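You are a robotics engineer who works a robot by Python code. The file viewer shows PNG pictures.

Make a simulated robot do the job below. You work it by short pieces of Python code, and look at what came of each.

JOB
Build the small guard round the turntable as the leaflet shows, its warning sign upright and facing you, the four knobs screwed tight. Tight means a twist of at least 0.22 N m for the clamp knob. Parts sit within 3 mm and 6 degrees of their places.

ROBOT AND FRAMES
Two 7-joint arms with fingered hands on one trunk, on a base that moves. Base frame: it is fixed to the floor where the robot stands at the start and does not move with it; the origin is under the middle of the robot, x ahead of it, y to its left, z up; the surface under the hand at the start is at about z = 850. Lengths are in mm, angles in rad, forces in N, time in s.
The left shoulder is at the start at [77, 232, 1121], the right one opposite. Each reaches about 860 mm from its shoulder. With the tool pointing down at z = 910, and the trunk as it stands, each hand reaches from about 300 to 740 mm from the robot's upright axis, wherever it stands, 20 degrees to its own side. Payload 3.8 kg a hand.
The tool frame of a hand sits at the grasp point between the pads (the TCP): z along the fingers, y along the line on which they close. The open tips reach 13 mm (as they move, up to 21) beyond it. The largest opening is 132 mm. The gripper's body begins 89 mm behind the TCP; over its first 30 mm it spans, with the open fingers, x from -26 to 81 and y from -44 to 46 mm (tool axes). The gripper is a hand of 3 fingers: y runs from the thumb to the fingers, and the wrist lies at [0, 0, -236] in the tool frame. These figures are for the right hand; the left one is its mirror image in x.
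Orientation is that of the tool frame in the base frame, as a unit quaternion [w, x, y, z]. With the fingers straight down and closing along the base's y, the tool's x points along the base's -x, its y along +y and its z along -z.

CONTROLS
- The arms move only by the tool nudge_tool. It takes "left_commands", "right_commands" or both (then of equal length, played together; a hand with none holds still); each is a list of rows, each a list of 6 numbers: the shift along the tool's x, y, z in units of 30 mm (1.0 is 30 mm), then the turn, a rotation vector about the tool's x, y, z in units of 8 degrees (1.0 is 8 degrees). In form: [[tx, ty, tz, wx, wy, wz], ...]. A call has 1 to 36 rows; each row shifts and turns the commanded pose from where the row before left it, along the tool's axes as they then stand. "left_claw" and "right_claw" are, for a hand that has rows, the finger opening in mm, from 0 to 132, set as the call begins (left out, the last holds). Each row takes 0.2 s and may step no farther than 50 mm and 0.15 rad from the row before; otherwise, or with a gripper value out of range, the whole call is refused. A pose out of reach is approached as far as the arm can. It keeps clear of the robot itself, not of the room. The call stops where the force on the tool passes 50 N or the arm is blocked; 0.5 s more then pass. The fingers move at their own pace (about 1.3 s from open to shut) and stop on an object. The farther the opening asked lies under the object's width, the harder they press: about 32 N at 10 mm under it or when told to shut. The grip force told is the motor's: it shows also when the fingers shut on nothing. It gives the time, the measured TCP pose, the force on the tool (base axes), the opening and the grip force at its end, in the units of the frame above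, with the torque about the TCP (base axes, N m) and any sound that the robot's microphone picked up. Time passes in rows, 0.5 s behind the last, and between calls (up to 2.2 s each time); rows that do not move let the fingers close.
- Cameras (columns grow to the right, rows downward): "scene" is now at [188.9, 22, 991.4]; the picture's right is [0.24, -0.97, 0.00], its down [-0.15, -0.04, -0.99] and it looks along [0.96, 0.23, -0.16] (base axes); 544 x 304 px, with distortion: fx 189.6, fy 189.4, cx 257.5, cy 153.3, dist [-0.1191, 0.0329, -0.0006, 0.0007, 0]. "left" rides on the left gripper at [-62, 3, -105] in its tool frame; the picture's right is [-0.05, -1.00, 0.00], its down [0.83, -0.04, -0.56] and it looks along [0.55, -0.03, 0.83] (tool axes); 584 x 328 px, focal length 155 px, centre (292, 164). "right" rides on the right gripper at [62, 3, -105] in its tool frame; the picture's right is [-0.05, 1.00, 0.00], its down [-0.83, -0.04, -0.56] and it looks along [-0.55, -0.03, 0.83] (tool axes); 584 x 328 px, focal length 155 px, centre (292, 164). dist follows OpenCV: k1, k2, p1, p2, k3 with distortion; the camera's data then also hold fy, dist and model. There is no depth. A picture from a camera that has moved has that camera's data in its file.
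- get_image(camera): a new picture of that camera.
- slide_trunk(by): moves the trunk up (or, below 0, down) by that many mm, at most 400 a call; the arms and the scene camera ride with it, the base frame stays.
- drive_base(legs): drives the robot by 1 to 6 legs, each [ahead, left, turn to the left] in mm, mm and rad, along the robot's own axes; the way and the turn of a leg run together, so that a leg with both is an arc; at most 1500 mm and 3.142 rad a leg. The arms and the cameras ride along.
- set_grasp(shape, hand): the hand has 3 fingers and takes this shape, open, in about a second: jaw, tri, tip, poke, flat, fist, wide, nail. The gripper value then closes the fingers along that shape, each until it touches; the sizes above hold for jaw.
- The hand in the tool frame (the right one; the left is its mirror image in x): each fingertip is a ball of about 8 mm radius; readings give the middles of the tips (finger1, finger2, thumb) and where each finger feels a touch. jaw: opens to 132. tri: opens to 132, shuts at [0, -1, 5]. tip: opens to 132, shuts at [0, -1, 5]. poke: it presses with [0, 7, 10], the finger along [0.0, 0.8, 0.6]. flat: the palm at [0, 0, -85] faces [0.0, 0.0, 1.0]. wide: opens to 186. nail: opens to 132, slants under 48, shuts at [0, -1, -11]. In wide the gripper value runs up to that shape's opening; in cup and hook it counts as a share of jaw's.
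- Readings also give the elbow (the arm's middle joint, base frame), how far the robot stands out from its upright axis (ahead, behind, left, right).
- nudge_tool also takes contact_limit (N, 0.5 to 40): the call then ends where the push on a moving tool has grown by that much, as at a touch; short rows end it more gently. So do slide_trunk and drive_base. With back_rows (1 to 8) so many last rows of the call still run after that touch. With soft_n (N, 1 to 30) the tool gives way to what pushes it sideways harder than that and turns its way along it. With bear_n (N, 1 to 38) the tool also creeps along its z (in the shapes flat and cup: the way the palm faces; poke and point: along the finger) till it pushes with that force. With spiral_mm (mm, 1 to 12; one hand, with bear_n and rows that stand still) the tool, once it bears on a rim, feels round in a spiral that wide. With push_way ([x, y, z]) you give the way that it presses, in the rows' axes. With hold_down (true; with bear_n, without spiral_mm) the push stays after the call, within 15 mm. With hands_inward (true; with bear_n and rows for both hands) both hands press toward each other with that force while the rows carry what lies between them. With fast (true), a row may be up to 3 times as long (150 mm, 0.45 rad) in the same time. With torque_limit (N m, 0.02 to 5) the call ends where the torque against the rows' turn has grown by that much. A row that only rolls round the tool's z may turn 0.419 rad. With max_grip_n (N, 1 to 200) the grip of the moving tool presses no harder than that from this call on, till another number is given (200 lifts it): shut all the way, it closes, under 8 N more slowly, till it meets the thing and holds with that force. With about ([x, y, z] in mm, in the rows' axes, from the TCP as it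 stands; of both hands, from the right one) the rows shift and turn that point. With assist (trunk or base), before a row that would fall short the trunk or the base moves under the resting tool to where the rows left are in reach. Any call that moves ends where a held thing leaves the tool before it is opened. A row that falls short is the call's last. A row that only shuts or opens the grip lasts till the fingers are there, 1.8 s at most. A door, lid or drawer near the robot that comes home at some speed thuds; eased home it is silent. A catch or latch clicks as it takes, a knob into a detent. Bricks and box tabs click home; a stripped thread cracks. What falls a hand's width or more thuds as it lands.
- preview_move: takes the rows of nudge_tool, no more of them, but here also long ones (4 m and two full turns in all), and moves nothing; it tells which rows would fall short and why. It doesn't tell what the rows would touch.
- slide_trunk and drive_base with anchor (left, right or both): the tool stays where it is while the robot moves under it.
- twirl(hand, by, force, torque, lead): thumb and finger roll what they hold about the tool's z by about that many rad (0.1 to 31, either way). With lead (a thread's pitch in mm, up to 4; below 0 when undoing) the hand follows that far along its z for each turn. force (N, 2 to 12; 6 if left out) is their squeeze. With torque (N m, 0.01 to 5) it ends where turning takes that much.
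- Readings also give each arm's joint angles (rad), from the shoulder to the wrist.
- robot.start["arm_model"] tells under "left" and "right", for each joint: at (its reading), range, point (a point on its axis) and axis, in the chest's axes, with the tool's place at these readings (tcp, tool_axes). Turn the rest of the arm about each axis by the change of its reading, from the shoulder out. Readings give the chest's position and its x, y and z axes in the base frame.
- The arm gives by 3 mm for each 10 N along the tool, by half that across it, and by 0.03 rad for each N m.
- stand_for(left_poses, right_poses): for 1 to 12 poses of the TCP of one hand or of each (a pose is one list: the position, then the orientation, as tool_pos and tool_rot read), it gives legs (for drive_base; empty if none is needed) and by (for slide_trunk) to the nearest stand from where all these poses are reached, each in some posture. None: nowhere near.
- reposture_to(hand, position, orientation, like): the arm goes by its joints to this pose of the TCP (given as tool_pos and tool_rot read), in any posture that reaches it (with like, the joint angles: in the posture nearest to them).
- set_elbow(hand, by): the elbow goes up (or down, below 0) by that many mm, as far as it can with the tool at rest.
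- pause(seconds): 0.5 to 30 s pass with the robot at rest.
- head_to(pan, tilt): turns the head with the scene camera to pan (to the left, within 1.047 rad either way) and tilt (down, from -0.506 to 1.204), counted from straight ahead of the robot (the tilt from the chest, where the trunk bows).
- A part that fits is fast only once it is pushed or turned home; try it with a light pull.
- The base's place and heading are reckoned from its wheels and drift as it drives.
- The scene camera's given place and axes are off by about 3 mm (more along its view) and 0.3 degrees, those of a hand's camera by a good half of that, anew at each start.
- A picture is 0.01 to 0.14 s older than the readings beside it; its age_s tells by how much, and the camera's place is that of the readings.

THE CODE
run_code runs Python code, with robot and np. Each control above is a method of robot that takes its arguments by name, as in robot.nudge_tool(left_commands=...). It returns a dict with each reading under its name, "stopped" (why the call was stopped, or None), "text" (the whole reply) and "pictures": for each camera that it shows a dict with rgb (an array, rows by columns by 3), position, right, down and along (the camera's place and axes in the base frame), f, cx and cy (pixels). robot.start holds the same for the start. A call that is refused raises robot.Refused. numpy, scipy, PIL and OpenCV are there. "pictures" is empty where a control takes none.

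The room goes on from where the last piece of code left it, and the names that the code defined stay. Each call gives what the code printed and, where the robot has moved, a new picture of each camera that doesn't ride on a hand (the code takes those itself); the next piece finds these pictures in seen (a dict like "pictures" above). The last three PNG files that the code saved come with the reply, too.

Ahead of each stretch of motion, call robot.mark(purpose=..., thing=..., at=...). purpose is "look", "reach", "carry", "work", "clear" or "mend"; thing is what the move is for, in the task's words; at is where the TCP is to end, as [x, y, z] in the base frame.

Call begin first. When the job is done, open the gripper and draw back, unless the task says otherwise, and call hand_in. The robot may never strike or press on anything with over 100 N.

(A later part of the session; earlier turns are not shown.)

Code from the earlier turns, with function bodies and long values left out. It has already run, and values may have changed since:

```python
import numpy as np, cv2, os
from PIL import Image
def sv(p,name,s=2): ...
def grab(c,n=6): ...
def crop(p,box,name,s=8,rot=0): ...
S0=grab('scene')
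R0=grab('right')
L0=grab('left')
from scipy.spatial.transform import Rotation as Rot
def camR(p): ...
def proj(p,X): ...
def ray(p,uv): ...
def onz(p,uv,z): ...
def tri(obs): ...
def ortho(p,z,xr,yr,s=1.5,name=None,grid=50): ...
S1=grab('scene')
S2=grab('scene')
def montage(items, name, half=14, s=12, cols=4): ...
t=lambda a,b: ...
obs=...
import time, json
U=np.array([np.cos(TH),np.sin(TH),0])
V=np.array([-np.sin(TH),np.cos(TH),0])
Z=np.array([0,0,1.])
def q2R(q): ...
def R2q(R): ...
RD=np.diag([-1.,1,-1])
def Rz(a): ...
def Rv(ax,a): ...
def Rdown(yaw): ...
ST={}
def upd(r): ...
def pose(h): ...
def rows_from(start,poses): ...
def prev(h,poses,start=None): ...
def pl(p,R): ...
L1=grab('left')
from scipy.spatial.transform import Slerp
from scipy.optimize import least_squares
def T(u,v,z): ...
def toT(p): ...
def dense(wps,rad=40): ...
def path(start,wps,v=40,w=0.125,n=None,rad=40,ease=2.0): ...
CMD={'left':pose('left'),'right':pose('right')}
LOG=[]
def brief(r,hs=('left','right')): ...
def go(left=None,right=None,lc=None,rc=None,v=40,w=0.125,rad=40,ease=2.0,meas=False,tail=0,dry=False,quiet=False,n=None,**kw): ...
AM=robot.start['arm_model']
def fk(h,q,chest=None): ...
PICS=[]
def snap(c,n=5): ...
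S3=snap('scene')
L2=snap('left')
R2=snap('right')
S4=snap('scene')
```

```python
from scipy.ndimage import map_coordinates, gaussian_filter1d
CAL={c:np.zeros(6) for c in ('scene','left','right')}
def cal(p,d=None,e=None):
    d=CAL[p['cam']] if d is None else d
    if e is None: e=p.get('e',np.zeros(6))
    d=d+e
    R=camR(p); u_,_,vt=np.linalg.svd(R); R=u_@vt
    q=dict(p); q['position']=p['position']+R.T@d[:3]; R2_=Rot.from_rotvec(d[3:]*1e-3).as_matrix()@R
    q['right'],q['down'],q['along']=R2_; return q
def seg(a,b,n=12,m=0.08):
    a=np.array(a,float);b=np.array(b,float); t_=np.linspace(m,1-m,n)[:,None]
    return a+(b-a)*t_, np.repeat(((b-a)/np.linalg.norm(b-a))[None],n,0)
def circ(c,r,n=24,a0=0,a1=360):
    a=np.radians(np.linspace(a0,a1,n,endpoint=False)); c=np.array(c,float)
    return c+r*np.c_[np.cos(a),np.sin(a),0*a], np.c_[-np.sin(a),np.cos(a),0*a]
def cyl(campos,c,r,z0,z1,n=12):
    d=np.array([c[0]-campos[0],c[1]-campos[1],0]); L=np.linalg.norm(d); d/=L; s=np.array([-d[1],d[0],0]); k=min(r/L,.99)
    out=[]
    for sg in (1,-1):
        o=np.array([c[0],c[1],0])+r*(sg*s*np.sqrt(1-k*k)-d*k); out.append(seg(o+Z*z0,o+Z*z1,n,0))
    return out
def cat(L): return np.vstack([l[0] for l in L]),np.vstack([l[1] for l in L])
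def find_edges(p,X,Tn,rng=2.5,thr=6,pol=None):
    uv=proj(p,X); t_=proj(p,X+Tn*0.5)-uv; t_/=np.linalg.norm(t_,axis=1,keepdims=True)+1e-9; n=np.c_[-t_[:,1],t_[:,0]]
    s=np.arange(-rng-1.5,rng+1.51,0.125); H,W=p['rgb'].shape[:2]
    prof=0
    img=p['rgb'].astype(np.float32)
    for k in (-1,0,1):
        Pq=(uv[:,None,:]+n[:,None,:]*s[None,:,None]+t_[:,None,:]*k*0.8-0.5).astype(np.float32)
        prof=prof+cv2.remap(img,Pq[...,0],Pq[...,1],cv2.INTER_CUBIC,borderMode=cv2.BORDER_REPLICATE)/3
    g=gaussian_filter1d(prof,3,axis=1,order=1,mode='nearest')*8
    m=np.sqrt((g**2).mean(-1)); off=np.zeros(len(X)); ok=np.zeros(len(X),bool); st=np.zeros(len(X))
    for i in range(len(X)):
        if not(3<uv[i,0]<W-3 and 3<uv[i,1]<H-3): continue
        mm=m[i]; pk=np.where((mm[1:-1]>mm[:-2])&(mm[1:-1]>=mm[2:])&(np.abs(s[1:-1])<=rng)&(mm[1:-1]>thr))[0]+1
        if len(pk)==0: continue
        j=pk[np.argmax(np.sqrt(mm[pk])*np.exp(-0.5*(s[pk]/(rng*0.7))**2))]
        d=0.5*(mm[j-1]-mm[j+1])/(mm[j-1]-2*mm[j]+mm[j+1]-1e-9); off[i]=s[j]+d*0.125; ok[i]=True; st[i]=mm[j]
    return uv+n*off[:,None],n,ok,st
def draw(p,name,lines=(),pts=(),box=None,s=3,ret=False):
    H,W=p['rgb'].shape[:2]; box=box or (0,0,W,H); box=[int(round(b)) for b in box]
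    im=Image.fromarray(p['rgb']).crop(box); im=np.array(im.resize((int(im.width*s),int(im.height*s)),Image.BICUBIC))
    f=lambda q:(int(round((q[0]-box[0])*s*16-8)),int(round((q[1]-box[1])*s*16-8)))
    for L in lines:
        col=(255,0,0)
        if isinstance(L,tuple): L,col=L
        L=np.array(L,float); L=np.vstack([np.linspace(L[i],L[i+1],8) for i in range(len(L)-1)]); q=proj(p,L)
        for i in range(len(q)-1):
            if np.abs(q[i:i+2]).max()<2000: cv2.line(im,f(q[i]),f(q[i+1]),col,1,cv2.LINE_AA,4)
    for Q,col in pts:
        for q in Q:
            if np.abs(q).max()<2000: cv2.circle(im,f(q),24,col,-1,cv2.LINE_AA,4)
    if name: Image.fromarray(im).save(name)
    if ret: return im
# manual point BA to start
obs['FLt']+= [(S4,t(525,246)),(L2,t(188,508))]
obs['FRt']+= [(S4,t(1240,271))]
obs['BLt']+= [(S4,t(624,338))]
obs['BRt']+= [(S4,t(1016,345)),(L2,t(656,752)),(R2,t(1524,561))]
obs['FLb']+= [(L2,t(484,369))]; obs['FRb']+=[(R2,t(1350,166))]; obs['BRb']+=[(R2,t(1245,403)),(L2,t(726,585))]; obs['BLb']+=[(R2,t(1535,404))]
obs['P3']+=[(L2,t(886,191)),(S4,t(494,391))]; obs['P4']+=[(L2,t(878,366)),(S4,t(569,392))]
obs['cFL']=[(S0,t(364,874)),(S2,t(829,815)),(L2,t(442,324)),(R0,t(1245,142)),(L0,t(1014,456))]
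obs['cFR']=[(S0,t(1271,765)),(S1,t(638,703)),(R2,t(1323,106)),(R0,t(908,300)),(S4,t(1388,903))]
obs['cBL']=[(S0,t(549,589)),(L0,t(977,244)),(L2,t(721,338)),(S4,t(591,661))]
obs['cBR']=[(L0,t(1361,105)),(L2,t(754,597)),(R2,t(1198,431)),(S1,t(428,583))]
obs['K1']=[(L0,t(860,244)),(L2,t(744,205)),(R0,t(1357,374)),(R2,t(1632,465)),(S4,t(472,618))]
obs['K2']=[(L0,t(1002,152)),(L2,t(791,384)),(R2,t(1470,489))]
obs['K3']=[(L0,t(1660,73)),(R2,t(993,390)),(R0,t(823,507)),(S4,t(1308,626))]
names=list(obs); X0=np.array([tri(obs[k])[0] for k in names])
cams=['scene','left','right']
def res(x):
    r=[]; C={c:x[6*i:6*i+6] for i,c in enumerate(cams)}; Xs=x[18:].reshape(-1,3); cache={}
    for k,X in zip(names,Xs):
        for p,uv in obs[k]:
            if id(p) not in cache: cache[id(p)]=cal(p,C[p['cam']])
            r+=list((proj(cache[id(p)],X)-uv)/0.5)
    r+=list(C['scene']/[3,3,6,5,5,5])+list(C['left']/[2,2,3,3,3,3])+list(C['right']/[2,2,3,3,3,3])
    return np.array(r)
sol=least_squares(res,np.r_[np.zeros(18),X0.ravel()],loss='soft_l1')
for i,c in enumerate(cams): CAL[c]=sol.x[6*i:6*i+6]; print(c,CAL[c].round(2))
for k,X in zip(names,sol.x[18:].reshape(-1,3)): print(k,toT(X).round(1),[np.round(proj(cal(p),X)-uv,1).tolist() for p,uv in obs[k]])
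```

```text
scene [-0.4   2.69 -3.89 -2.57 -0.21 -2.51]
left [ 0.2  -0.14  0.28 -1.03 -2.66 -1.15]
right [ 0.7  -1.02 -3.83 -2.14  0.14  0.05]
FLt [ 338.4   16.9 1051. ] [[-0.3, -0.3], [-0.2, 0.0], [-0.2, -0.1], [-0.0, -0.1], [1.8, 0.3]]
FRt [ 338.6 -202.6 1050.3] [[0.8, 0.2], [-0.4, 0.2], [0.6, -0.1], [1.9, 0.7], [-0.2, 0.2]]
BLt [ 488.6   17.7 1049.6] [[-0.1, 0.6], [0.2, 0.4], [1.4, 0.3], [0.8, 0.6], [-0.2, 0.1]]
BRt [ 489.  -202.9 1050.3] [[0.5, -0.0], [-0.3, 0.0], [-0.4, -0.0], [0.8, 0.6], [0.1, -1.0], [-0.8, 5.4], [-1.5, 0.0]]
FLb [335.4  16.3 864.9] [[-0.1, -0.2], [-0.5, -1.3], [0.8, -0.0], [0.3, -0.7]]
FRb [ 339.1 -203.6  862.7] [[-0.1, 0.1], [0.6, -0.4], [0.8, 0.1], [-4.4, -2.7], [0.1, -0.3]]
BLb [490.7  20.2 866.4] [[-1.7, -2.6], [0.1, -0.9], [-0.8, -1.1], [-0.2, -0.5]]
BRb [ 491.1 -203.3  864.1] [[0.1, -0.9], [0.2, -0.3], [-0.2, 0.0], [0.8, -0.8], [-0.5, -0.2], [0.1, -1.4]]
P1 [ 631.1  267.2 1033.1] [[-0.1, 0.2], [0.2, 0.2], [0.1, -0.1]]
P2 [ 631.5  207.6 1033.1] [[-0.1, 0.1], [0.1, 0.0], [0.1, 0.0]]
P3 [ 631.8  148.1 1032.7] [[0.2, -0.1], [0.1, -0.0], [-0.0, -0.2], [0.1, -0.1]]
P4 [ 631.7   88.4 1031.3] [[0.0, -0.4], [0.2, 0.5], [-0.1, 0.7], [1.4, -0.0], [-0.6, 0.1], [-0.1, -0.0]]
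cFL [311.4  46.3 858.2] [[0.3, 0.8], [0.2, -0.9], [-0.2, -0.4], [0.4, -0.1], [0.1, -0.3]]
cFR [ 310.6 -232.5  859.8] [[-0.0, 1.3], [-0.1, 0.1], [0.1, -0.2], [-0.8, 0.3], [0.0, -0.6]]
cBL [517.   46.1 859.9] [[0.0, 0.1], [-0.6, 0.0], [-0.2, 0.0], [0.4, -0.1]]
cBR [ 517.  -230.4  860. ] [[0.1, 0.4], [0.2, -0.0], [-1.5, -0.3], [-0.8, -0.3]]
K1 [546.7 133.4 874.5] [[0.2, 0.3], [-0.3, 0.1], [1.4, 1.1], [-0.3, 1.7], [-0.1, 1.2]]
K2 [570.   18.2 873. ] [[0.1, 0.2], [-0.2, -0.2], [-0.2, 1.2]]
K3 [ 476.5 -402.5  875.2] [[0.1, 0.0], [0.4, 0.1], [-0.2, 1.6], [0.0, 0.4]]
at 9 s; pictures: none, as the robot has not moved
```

```python
def fr(c,yaw):
    a=np.radians(21.2+yaw); return T(c[0],c[1],0),np.array([np.cos(a),np.sin(a),0]),np.array([-np.sin(a),np.cos(a),0])
def rect(c,eu,ev,a,b,z,n=10,m=0.08):
    k=[c+eu*i*a+ev*j*b+Z*z for i,j in((-1,-1),(-1,1),(1,1),(1,-1))]
    return [seg(k[i],k[(i+1)%4],n,m) for i in range(4)]
def posttop(c,eu,ev,h,z):
    L=[]
    for s_ in (1,-1):
        for e1,e2 in((eu,ev),(ev,eu)):
            for s2 in(1,-1): L.append(seg(c+e1*h*s_+e2*s2*6.5+Z*z,c+e1*h*s_+e2*s2*12.5+Z*z,3,0))
    return L
def fit(par,free,feats,prior=None,fitcal=False,pere=None,iters=(2.5,2.0,1.5),thr=6,show=True,sig=0.3,extra=None):
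    # feats: list of (pic, fn(par,calpic)->(X,T))
    par=dict(par); prior=prior or {}; p0=dict(par)
    pics=list({id(p):p for p,_ in feats}.values()); pe=[p for p in pics] if pere else []
    def unpack(x):
        q=dict(par); q.update(zip(free,x[:len(free)])); i=len(free); C=dict(CAL)
        if fitcal:
            for c in cams: C[c]=x[i:i+6]; i+=6
        E={}
        for p in pe: E[id(p)]=x[i:i+6]; i+=6
        return q,C,E,{id(p):cal(p,C[p['cam']],E.get(id(p))) for p in pics}
    x=np.r_[[par[k] for k in free],np.concatenate([CAL[c] for c in cams]) if fitcal else [],np.concatenate([p.get('e',np.zeros(6)) for p in pe]) if pe else []]
    for rng in iters:
        q,C,E,cp=unpack(x); M=[]
        for p,fn in feats:
            X,Tn=fn(q,cp[id(p)]); M.append(find_edges(cp[id(p)],X,Tn,rng,thr))
        def res(x,split=False):
            q,C,E,cp=unpack(x); r=[]
            for (p,fn),(m,n,ok,st) in zip(feats,M):
                X,_=fn(q,cp[id(p)]); r.append((((proj(cp[id(p)],X)-m)*n).sum(1))[ok]/sig)
            if split: return r
            r=np.concatenate(r); r=np.sign(r)*np.sqrt(np.log1p(r*r))
            pr=[(q[k]-(s_[0] if isinstance(s_,tuple) else p0[k]))/(s_[1] if isinstance(s_,tuple) else s_) for k,s_ in prior.items()]
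            if fitcal: pr+=list(C['scene']/[3,3,6,5,5,5])+list(C['left']/[2,2,3,3,3,3])+list(C['right']/[2,2,3,3,3,3])
            for p in pe: pr+=list(E[id(p)]/np.array(pere))
            if extra: pr+=list(extra(q))
            return np.r_[r,pr]
        sol=least_squares(res,x,x_scale='jac',max_nfev=25); x=sol.x
    q,C,E,cp=unpack(x)
    try: sd=np.sqrt(np.diag(np.linalg.inv(sol.jac.T@sol.jac)))
    except Exception: sd=np.full(len(x),np.nan)
    rs=res(x,True)
    if show:
        print(' '.join('%s=%.2f(%.2f)'%(k,q[k],sd[i]) for i,k in enumerate(free)))
        print('med|res|px',[ (len(r),round(float(np.median(np.abs(r))*sig),2) if len(r) else None) for r in rs])
        if fitcal:
            for c in cams: print(c,C[c].round(2))
        for p in pe: print(' e',p['cam'],E[id(p)].round(2))
    fit.last=(feats,M,rs,cp,q,C,E,sig)
    return q
def fitview(p,name,box=None,s=3,ret=False):
    feats,M,rs,cp,q,C,E,sig=fit.last; pts=[]
    for (pp,fn),(m,n,ok,st),r in zip(feats,M,rs):
        if pp is p:
            X,_=fn(q,cp[id(p)]); uv=proj(cp[id(p)],X); good=np.zeros(len(X),bool); good[np.where(ok)[0][np.abs(r)*sig<0.5]]=True
            pts+=[(uv[good],(0,255,0)),(uv[~good],(255,0,0))]
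    return draw(cp[id(p)],name,pts=pts,box=box,s=s,ret=ret)
ROD={'FL':(-1,1),'FR':(-1,-1),'BL':(1,1),'BR':(1,-1)}
def rodpos(q,k):
    c,eu,ev=fr((q['u'],q['v']),q['yaw']); return c+eu*ROD[k][0]*q['ra']+ev*ROD[k][1]*q['rb']
def f_rods(ks,z0=875,z1=1030):
    return lambda q,p: cat([s_ for k in ks for s_ in cyl(p['position'],rodpos(q,k),q['rr'],z0,z1,10)])
def f_plate(sides=(0,1,2,3)):
    def f(q,p):
        c,eu,ev=fr((q['u'],q['v']),q['yaw']); L=rect(c,eu,ev,q['a'],q['b'],q['z'],14); nr=[-eu,ev,eu,-ev]; out=[]
        for i in sides:
            X,Tn=L[i]
            if (p['position']-X[0])@nr[i]>0 and p['cam']!='scene': continue
            out.append((X,Tn))
        return cat(out)
    return f
def f_disc(q,p):
    c,eu,ev=fr((q['u'],q['v']),q['yaw']); d=np.degrees(np.arctan2(c[1]-p['position'][1],c[0]-p['position'][0]))
    return cat([circ(c+Z*q['dz'],q['dr'],14,d-75,d+75),circ(c+Z*(q['dz']-q['dt']),q['dr'],14,d+180-75,d+180+75)])
def f_ptop(ks): return lambda q,p: cat([s_ for k in ks for s_ in posttop(*fr((q['pu%d'%k],q['pv%d'%k]),q['py%d'%k]),q['ph'],q['pz'])])
def sqsil(campos,c,eu,ev,h,z0,z1,n=8):
    k=[c+eu*i*h+ev*j*h for i,j in((-1,-1),(-1,1),(1,1),(1,-1))]; d=c-campos; a0=np.arctan2(d[1],d[0])
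    an=[(np.arctan2((x-campos)[1],(x-campos)[0])-a0+np.pi)%(2*np.pi)-np.pi for x in k]
    return [seg(k[i]+Z*z0,k[i]+Z*z1,n,0) for i in (int(np.argmin(an)),int(np.argmax(an)))]
def f_psil(ks,z0=930,z1=1025): return lambda q,p: cat([s_ for k in ks for s_ in sqsil(p['position'],*fr((q['pu%d'%k],q['pv%d'%k]),q['py%d'%k]),q['ph']-0.3,z0,z1)])
G=dict(u=414,v=-92.8,yaw=0,ra=75,rb=110,rr=4,a=103,b=138.5,z=860,dz=905,dr=45,dt=10,ph=15,pz=1033)
for k,vv in zip((1,2,3,4),(267.5,207.6,148,88.4)): G['pu%d'%k]=631.6;G['pv%d'%k]=vv;G['py%d'%k]=0
ALL=['FL','FR','BL','BR']
FE=[(S0,f_rods(ALL)),(S0,f_plate((1,3))),(S0,f_disc),(S1,f_rods(['FR','BR'])),(S1,f_plate((3,))),(S2,f_rods(['FL','BR'])),(S2,f_plate((1,))),(S2,f_disc),(S4,f_rods(ALL)),(S4,f_plate((1,2,3))),(S4,f_disc),
 (L0,f_rods(ALL)),(L0,f_plate()),(L0,f_disc),(L0,f_ptop((1,2,3,4))),(R0,f_rods(ALL)),(R0,f_plate()),(R0,f_disc),(L2,f_rods(['FL','BR'])),(L2,f_plate()),(L2,f_ptop((3,4))),(R2,f_rods(['FR','BR','BL'])),(R2,f_plate()),(R2,f_disc),(S2,f_psil((3,4))),(S0,f_psil((2,4))),(S4,f_psil((2,4)))]
t0=time.time()
G=fit(G,list(G),FE,prior={'ph':1,'rr':.5,'ra':2,'rb':2},fitcal=True,pere=[.3,.3,.3,.7,.7,.7],iters=(3,2,1.5))
print(time.time()-t0)
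fitview(S4,'a.png');fitview(L2,'b.png');fitview(R2,'c.png')
```

```text
u=413.60(0.31) v=-93.00(0.33) yaw=0.32(0.06) ra=74.98(0.09) rb=109.89(0.11) rr=3.84(0.02) a=103.36(0.20) b=138.56(0.24) z=863.05(1.52) dz=910.79(1.50) dr=41.02(0.25) dt=24.76(0.97) ph=14.67(0.05) pz=1032.66(1.56) pu1=631.76(0.38) pv1=267.92(0.48) py1=0.16(0.62) pu2=631.91(0.37) pv2=207.95(0.34) py2=0.63(0.52) pu3=632.17(0.32) pv3=148.18(0.30) py3=0.50(0.30) pu4=632.81(0.32) pv4=88.28(0.31) py4=0.90(0.37)
med|res|px [(78, 0.1), (19, 0.05), (14, 0.28), (40, 0.07), (11, 0.05), (35, 0.13), (5, 0.3), (14, 0.2), (74, 0.13), (21, 0.1), (14, 0.15), (74, 0.19), (25, 0.18), (25, 0.1), (84, 0.18), (76, 0.22), (22, 0.15), (23, 0.15), (36, 0.23), (12, 0.06), (48, 0.15), (46, 0.15), (24, 0.09), (15, 0.09), (32, 0.07), (32, 0.13), (32, 0.06)]
scene [-0.19  1.37 -4.31 -2.72  0.65 -1.91]
left [ 0.52 -0.04 -0.33 -2.58 -2.38  0.36]
right [-0.21 -1.4  -2.5  -3.95 -2.72 -0.09]
 e scene [-0.01  0.03 -0.03  0.06 -0.19 -0.01]
 e scene [ 0.01  0.06 -0.05  0.05  0.15  0.17]
 e scene [ 0.06  0.09  0.03 -0.   -0.22 -0.11]
 e scene [-0.07 -0.16  0.04 -0.16  0.27 -0.08]
 e left [ 0.05 -0.01 -0.04 -0.17  0.12 -0.37]
 e right [ 0.1  -0.11  0.   -0.13 -0.02  0.12]
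 e left [-0.04  0.01  0.03  0.03 -0.25  0.39]
 e right [-0.11  0.08 -0.03 -0.09 -0.13 -0.12]
20.826135396957397
at 9 s; pictures: a.png, b.png, c.png
```

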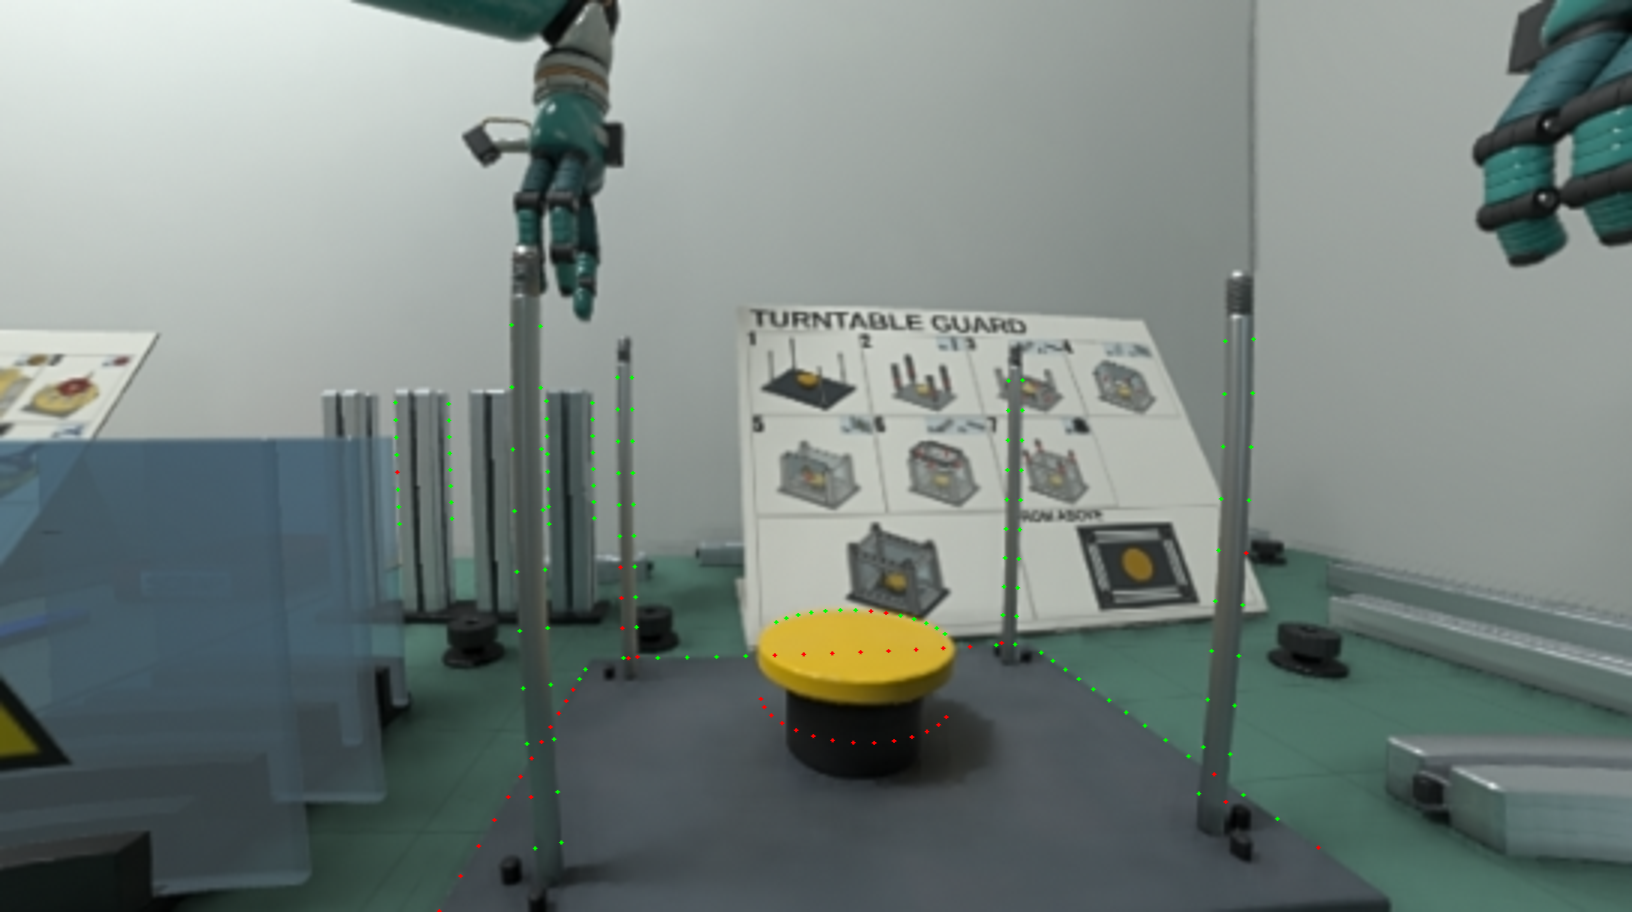

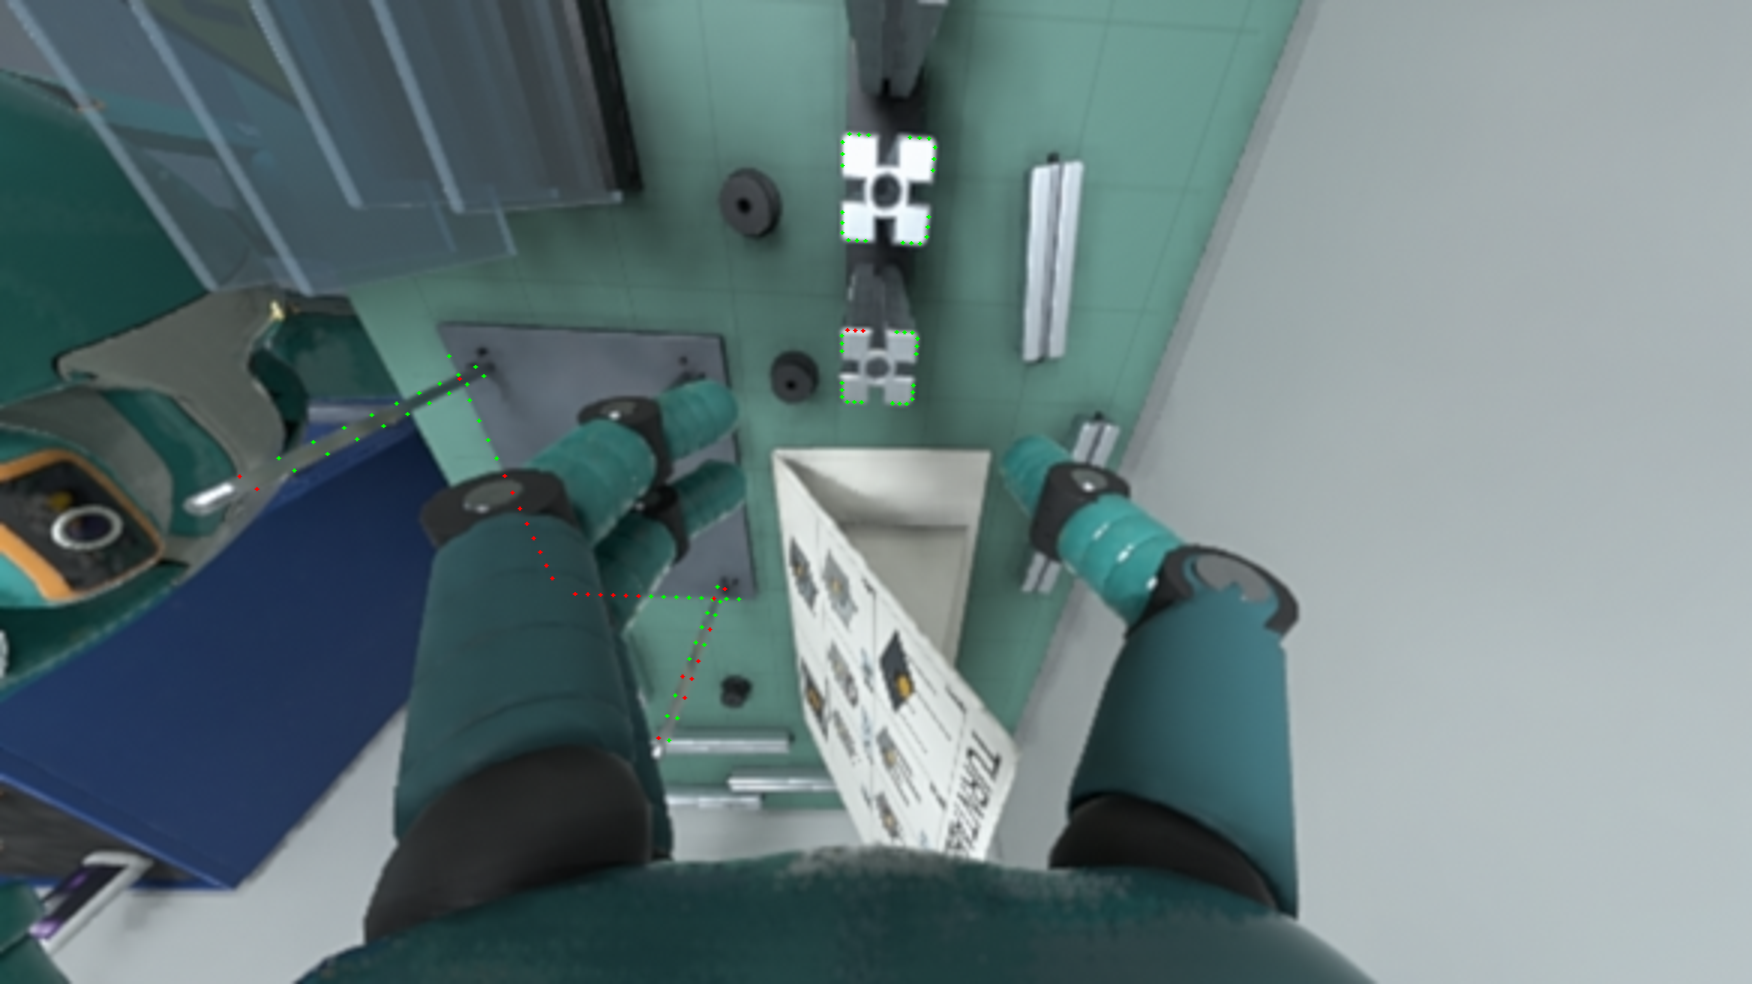

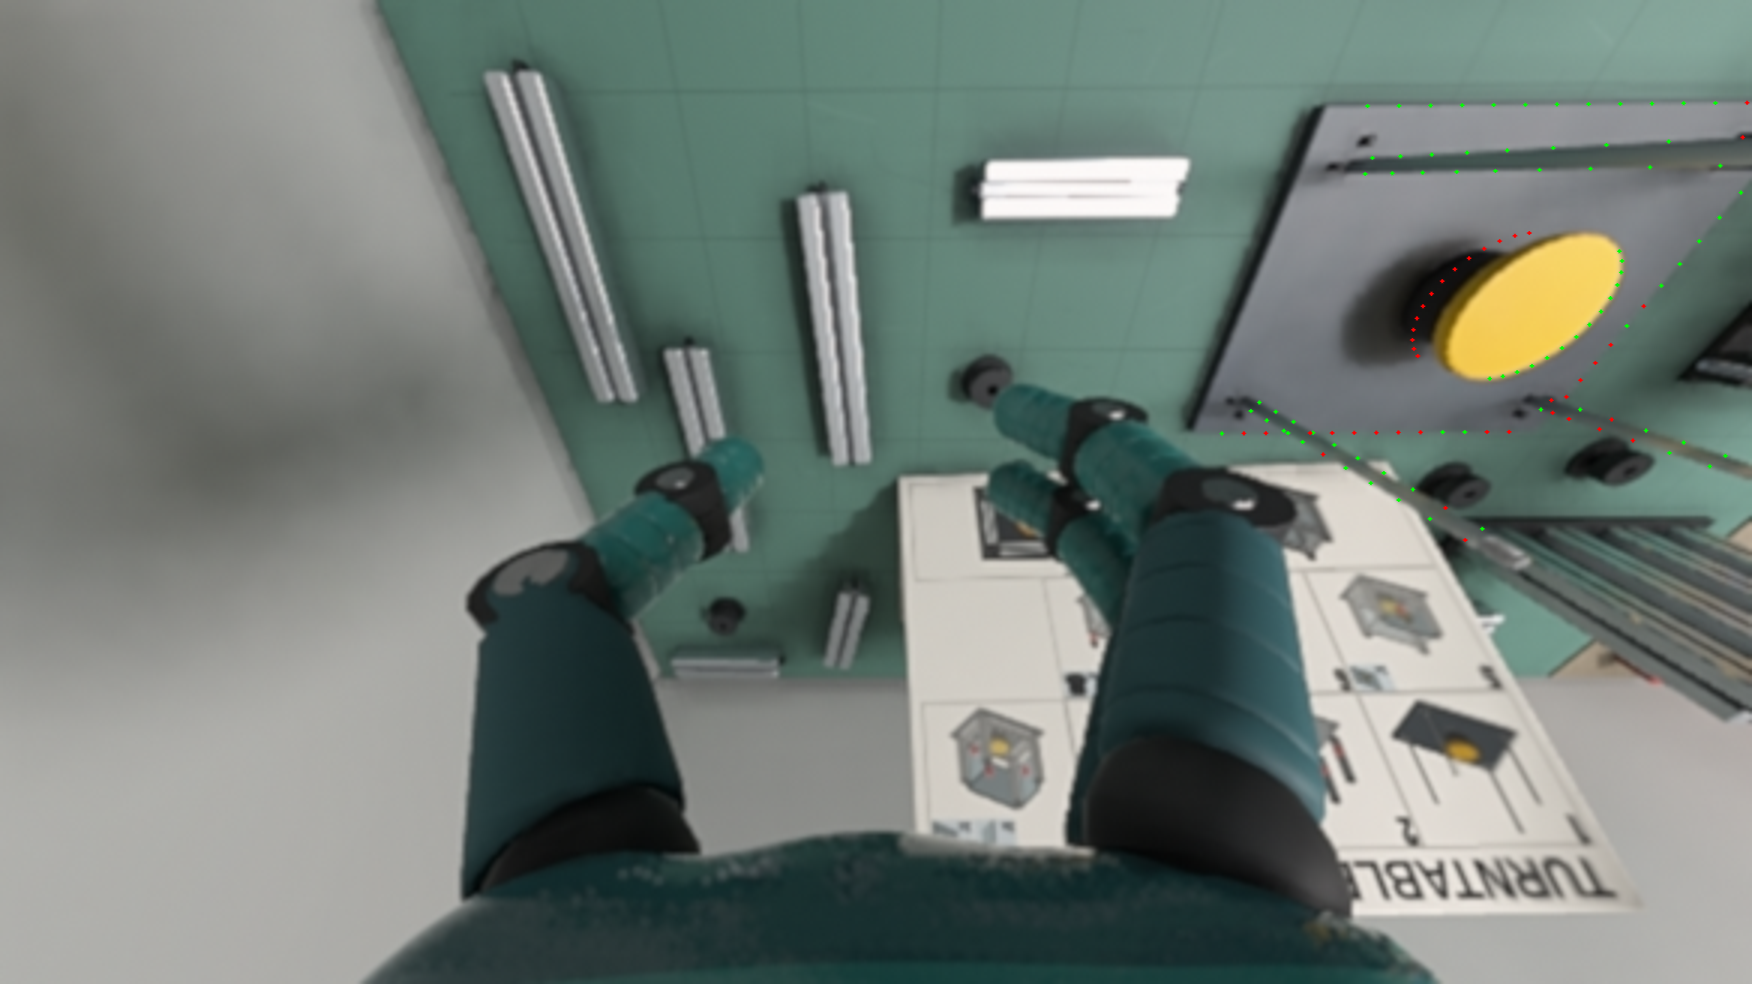

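```python
G['dt']=8;G['dr']=41.5
G=fit(G,list(G),FE,prior={'ph':1,'rr':.5,'ra':(75,.1),'rb':(110,.1)},fitcal=True,pere=[.3,.3,.3,.7,.7,.7],iters=(2,1.5))
for c in cams: CAL[c]=fit.last[5][c]
MNT={'left':(np.array([-61.5,3,-105.]),None),'right':(np.array([61.5,3,-105.]),None)}
for h,ps in (('left',(L0,L2)),('right',(R0,R2))):
    MNT[h]=(MNT[h][0],Rot.from_matrix([camR(p)@p['tR'] for p in ps]).mean().as_matrix())
def campose(p):
    t_,M=MNT[p['cam']]; R=Rot.from_matrix(camR(p).T@M).as_matrix(); return p['position']-R@t_,R
def cmp(p):
    h=p['cam']; a,Ra=campose(p); f,Rf,_=fk(h,ST[h+'_joint angles']); c,Rc=CMD[h]
    rv=lambda R:toT(np.degrees(Rot.from_matrix(R@Rc.T).as_rotvec())).round(2)
    print(' vs cmd',toT(c).round(1),': cam',toT(a-c).round(1),rv(Ra),'read',toT(p['tp']-c).round(1),rv(p['tR']),'fk',toT(f-c).round(1),rv(Rf))
cmp(L2);cmp(R2)
for h,p in(('left',L2),('right',R2)):
    a=campose(p)[0]; f=fk(h,ST[h+'_joint angles'])[0]; CMD[h]=((2*a+f+p['tp'])/4,CMD[h][1])
Rg=Rdown(111.7); tgt=T(G['pu4'],G['pv4'],983)+Rg[:,1]*0.7
robot.mark(purpose="reach",thing="first post",at=tgt.tolist())
r=go(left=[(tgt,Rg)],v=30)
L3=snap('left'); cmp(L3); sv(L3,'a.png',3)
```

```text
u=413.72(0.30) v=-93.06(0.30) yaw=0.32(0.06) ra=75.01(0.06) rb=109.97(0.07) rr=3.84(0.02) a=103.41(0.18) b=138.69(0.21) z=862.69(1.50) dz=910.37(1.47) dr=41.29(0.13) dt=9.21(0.20) ph=14.67(0.05) pz=1032.49(1.56) pu1=631.80(0.37) pv1=267.99(0.47) py1=0.21(0.62) pu2=631.99(0.35) pv2=207.98(0.34) py2=0.69(0.53) pu3=632.26(0.30) pv3=148.20(0.29) py3=0.49(0.30) pu4=632.90(0.29) pv4=88.29(0.31) py4=0.92(0.37)
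med|res|px [(78, 0.1), (19, 0.05), (28, 0.19), (39, 0.06), (11, 0.04), (35, 0.14), (5, 0.25), (28, 0.16), (73, 0.13), (21, 0.11), (28, 0.14), (72, 0.19), (25, 0.16), (28, 0.17), (84, 0.19), (76, 0.22), (22, 0.13), (28, 0.18), (36, 0.24), (12, 0.06), (48, 0.15), (46, 0.14), (24, 0.07), (28, 0.16), (32, 0.07), (32, 0.13), (32, 0.06)]
scene [-0.17  1.61 -4.3  -2.64  0.59 -1.82]
left [ 0.52 -0.13 -0.27 -2.65 -2.63  0.5 ]
right [-0.03 -1.06 -2.72 -4.2  -1.83  0.44]
 e scene [-0.    0.03 -0.03  0.07 -0.16 -0.04]
 e scene [ 0.05  0.04 -0.02  0.    0.07  0.17]
 e scene [ 0.01  0.08  0.02  0.04 -0.23 -0.14]
 e scene [-0.06 -0.14  0.02 -0.17  0.33 -0.02]
 e left [ 0.02 -0.02 -0.06 -0.15  0.17 -0.29]
 e right [ 0.08 -0.13  0.02 -0.16 -0.01  0.13]
 e left [-0.    0.02  0.06  0.   -0.31  0.32]
 e right [-0.08  0.11 -0.05 -0.07 -0.09 -0.1 ]
 vs cmd [ 632.3   87.2 1110. ] : cam [-1.6  1.6  1. ] [-0.18 -0.02 -0.08] read [-1.5  2.  -0.4] [-0.09 -0.06 -0.01] fk [-0.5  1.   0.5] [-0.04 -0.02 -0.01]
 vs cmd [ 410.  -491.5 1100. ] : cam [ 2.2  1.2 -0.2] [-0.19  0.06  0.05] read [1.7 1.1 0.8] [-0.23  0.04  0.01] fk [1.2 1.  0.7] [-0.13  0.05  0.07]
stopped: None | t=10.8
 left p=[559.2 310.5 982.5] T=[633.6  87.3 982.5] yaw=111.76 ztilt(u,v)=(0.00,0.00) F(T)=[ 0.6 -0.2 -0.8] M(T)=[ 0.    0.03 -0.01] w=69.4 g=0.0
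    q=[2.309, 1.328, -1.819, 1.489, -1.168, 1.478, 0.939] elbow(T)=[ 434.  310. 1233.] cmd-meas=[-1.4  1.   0.5] [ 0.    0.   -0.06]
  > left joints allow a turn about the tool's z of: [4.014, -2.094]
 chest [33.6, -0.1, 1100.0]
 vs cmd [632.2  88.3 983. ] : cam [0.5 0.5 0.6] [-0.22 -0.02 -0.08] read [ 1.4 -1.  -0.5] [0.   0.   0.06] fk [ 0.3 -0.9 -0.3] [-0.15  0.02  0.  ]
at 11 s; pictures: scene, a.png
```

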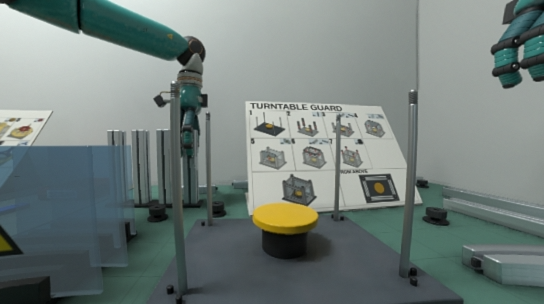

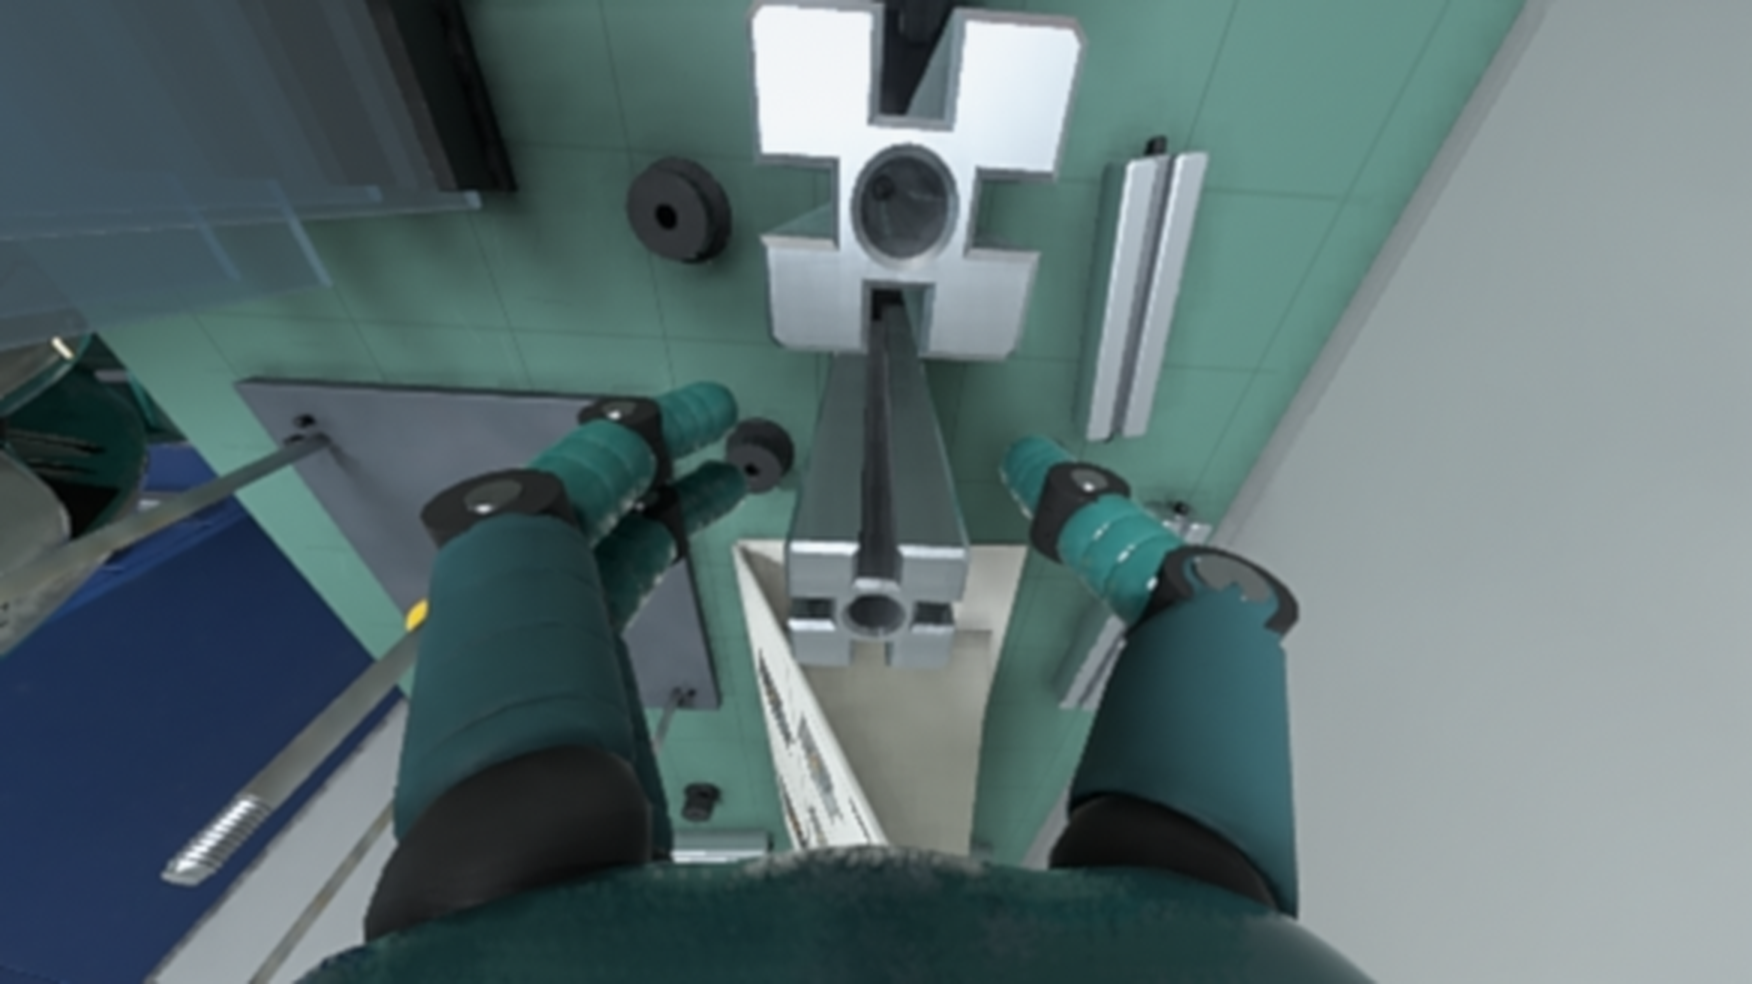

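```python
def orthoT(p,z,c,half,s,name=None,grid=5,ret=False,yaw=0,half2=None):
    p=cal(p); o,eu,ev=fr(c,yaw); half2=half2 or half
    a=np.arange(half,-half,-1/s)-.5/s; b=np.arange(half2,-half2,-1/s)-.5/s; B,A=np.meshgrid(b,a)
    W=o+A[...,None]*eu+B[...,None]*ev+Z*z; uv=(proj(p,W)-.5).astype(np.float32)
    im=cv2.remap(p['rgb'],uv[...,0],uv[...,1],cv2.INTER_CUBIC)
    if grid:
        for x in np.arange(-(half//grid)*grid,half,grid):
            r_=int((half-x)*s); cv2.putText(im,'%g'%(x+(c[0] if not yaw and grid>=10 else 0)),(2,r_+4),0,0.4,(255,255,0),1)
            for y in np.arange(-(half2//grid)*grid,half2,grid):
                cv2.drawMarker(im,(int((half2-y)*s),r_),(255,0,255),cv2.MARKER_CROSS,5,1)
        for y in np.arange(-(half2//grid)*grid,half2,grid): cv2.putText(im,'%g'%(y+(c[1] if not yaw and grid>=10 else 0)),(int((half2-y)*s)-10,12),0,0.4,(255,255,0),1)
    if name: Image.fromarray(im).save(name)
    if ret: return im
FE+=[(L3,f_ptop((3,4))),(L3,f_rods(['FL','BL'])),(L3,f_plate())]
G=fit(G,list(G),FE,prior={'ph':1,'rr':.5,'ra':(75,.1),'rb':(110,.1)},fitcal=True,iters=(2,1.5))
for c in cams: CAL[c]=fit.last[5][c]
orthoT(L3,G['pz'],(G['pu3'],G['pv3']),20,22,'a.png',yaw=0.3)
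robot.mark(purpose="reach",thing="first post",at=tgt.tolist())
def still(h,claw,n=1,**kw):
    r=upd(robot.nudge_tool(**{h+'_commands':[[0.]*6]*n,h+'_claw':float(claw)},**kw)); LOG.append(r['text']); brief(r,(h,)); print('   tips',r[h+'_fingertips']); return r
r=still('left',18)
L4=snap('left'); cmp(L4); sv(L4,'b.png',3)
```

```text
u=413.68(0.13) v=-92.91(0.11) yaw=0.30(0.03) ra=74.99(0.05) rb=109.94(0.05) rr=3.85(0.02) a=103.56(0.15) b=139.07(0.18) z=861.13(0.84) dz=909.14(0.82) dr=41.41(0.12) dt=9.10(0.19) ph=14.76(0.03) pz=1031.10(0.85) pu1=631.80(0.15) pv1=268.18(0.19) py1=0.73(0.61) pu2=632.20(0.16) pv2=208.12(0.14) py2=0.84(0.57) pu3=632.41(0.09) pv3=148.26(0.08) py3=0.35(0.14) pu4=632.91(0.10) pv4=88.44(0.10) py4=1.16(0.27)
med|res|px [(80, 0.09), (19, 0.05), (28, 0.18), (40, 0.09), (12, 0.09), (34, 0.13), (5, 0.15), (28, 0.15), (76, 0.14), (20, 0.09), (28, 0.17), (71, 0.2), (25, 0.2), (28, 0.17), (84, 0.18), (75, 0.22), (21, 0.18), (28, 0.17), (35, 0.26), (12, 0.14), (48, 0.15), (45, 0.15), (25, 0.09), (28, 0.13), (32, 0.09), (32, 0.12), (32, 0.17), (36, 0.21), (18, 0.55), (14, 0.18)]
scene [-0.36  2.76 -4.16 -2.53  0.46 -2.28]
left [ 0.37 -0.9   0.57 -2.13 -2.72 -0.02]
right [ 0.56 -1.36 -2.27 -5.32 -0.52  0.43]
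stopped: None | t=12.3
 left p=[558.9 310.5 982. ] T=[633.4  87.4 982. ] yaw=111.76 ztilt(u,v)=(-0.19,-0.13) F(T)=[-1.7 -0.1  0.1] M(T)=[0.02 0.1  0.  ] w=24.6 g=25.6
    q=[2.307, 1.326, -1.819, 1.489, -1.166, 1.48, 0.937] elbow(T)=[ 434.  310. 1233.] cmd-meas=[-1.2  0.9  1. ] [ 0.13 -0.19 -0.06]
  > left_mean force: [-0.09, -0.03, -0.02]
  > left_touch: [[-11.5, 12.6, 4.0], [11.6, 13.4, 4.2], [-0.3, -14.0, 1.4]]
  > right_mean force: [0.09, 0.03, -0.04]
  > left joints allow a turn about the tool's z of: [4.014, -2.094]
 chest [33.6, -0.1, 1099.9]
   tips [[-12.3, 17.5, 3.7], [12.1, 18.2, 4.0], [0.5, -15.9, 1.4]]
 vs cmd [632.2  88.3 983. ] : cam [-0.4  0.3 -0.9] [-0.1   0.12 -0.04] read [ 1.2 -0.9 -1. ] [-0.13  0.19  0.06] fk [-0.7 -1.1 -1.5] [-0.03  0.29 -0.18]
at 12 s; pictures: scene, a.png, b.png
```

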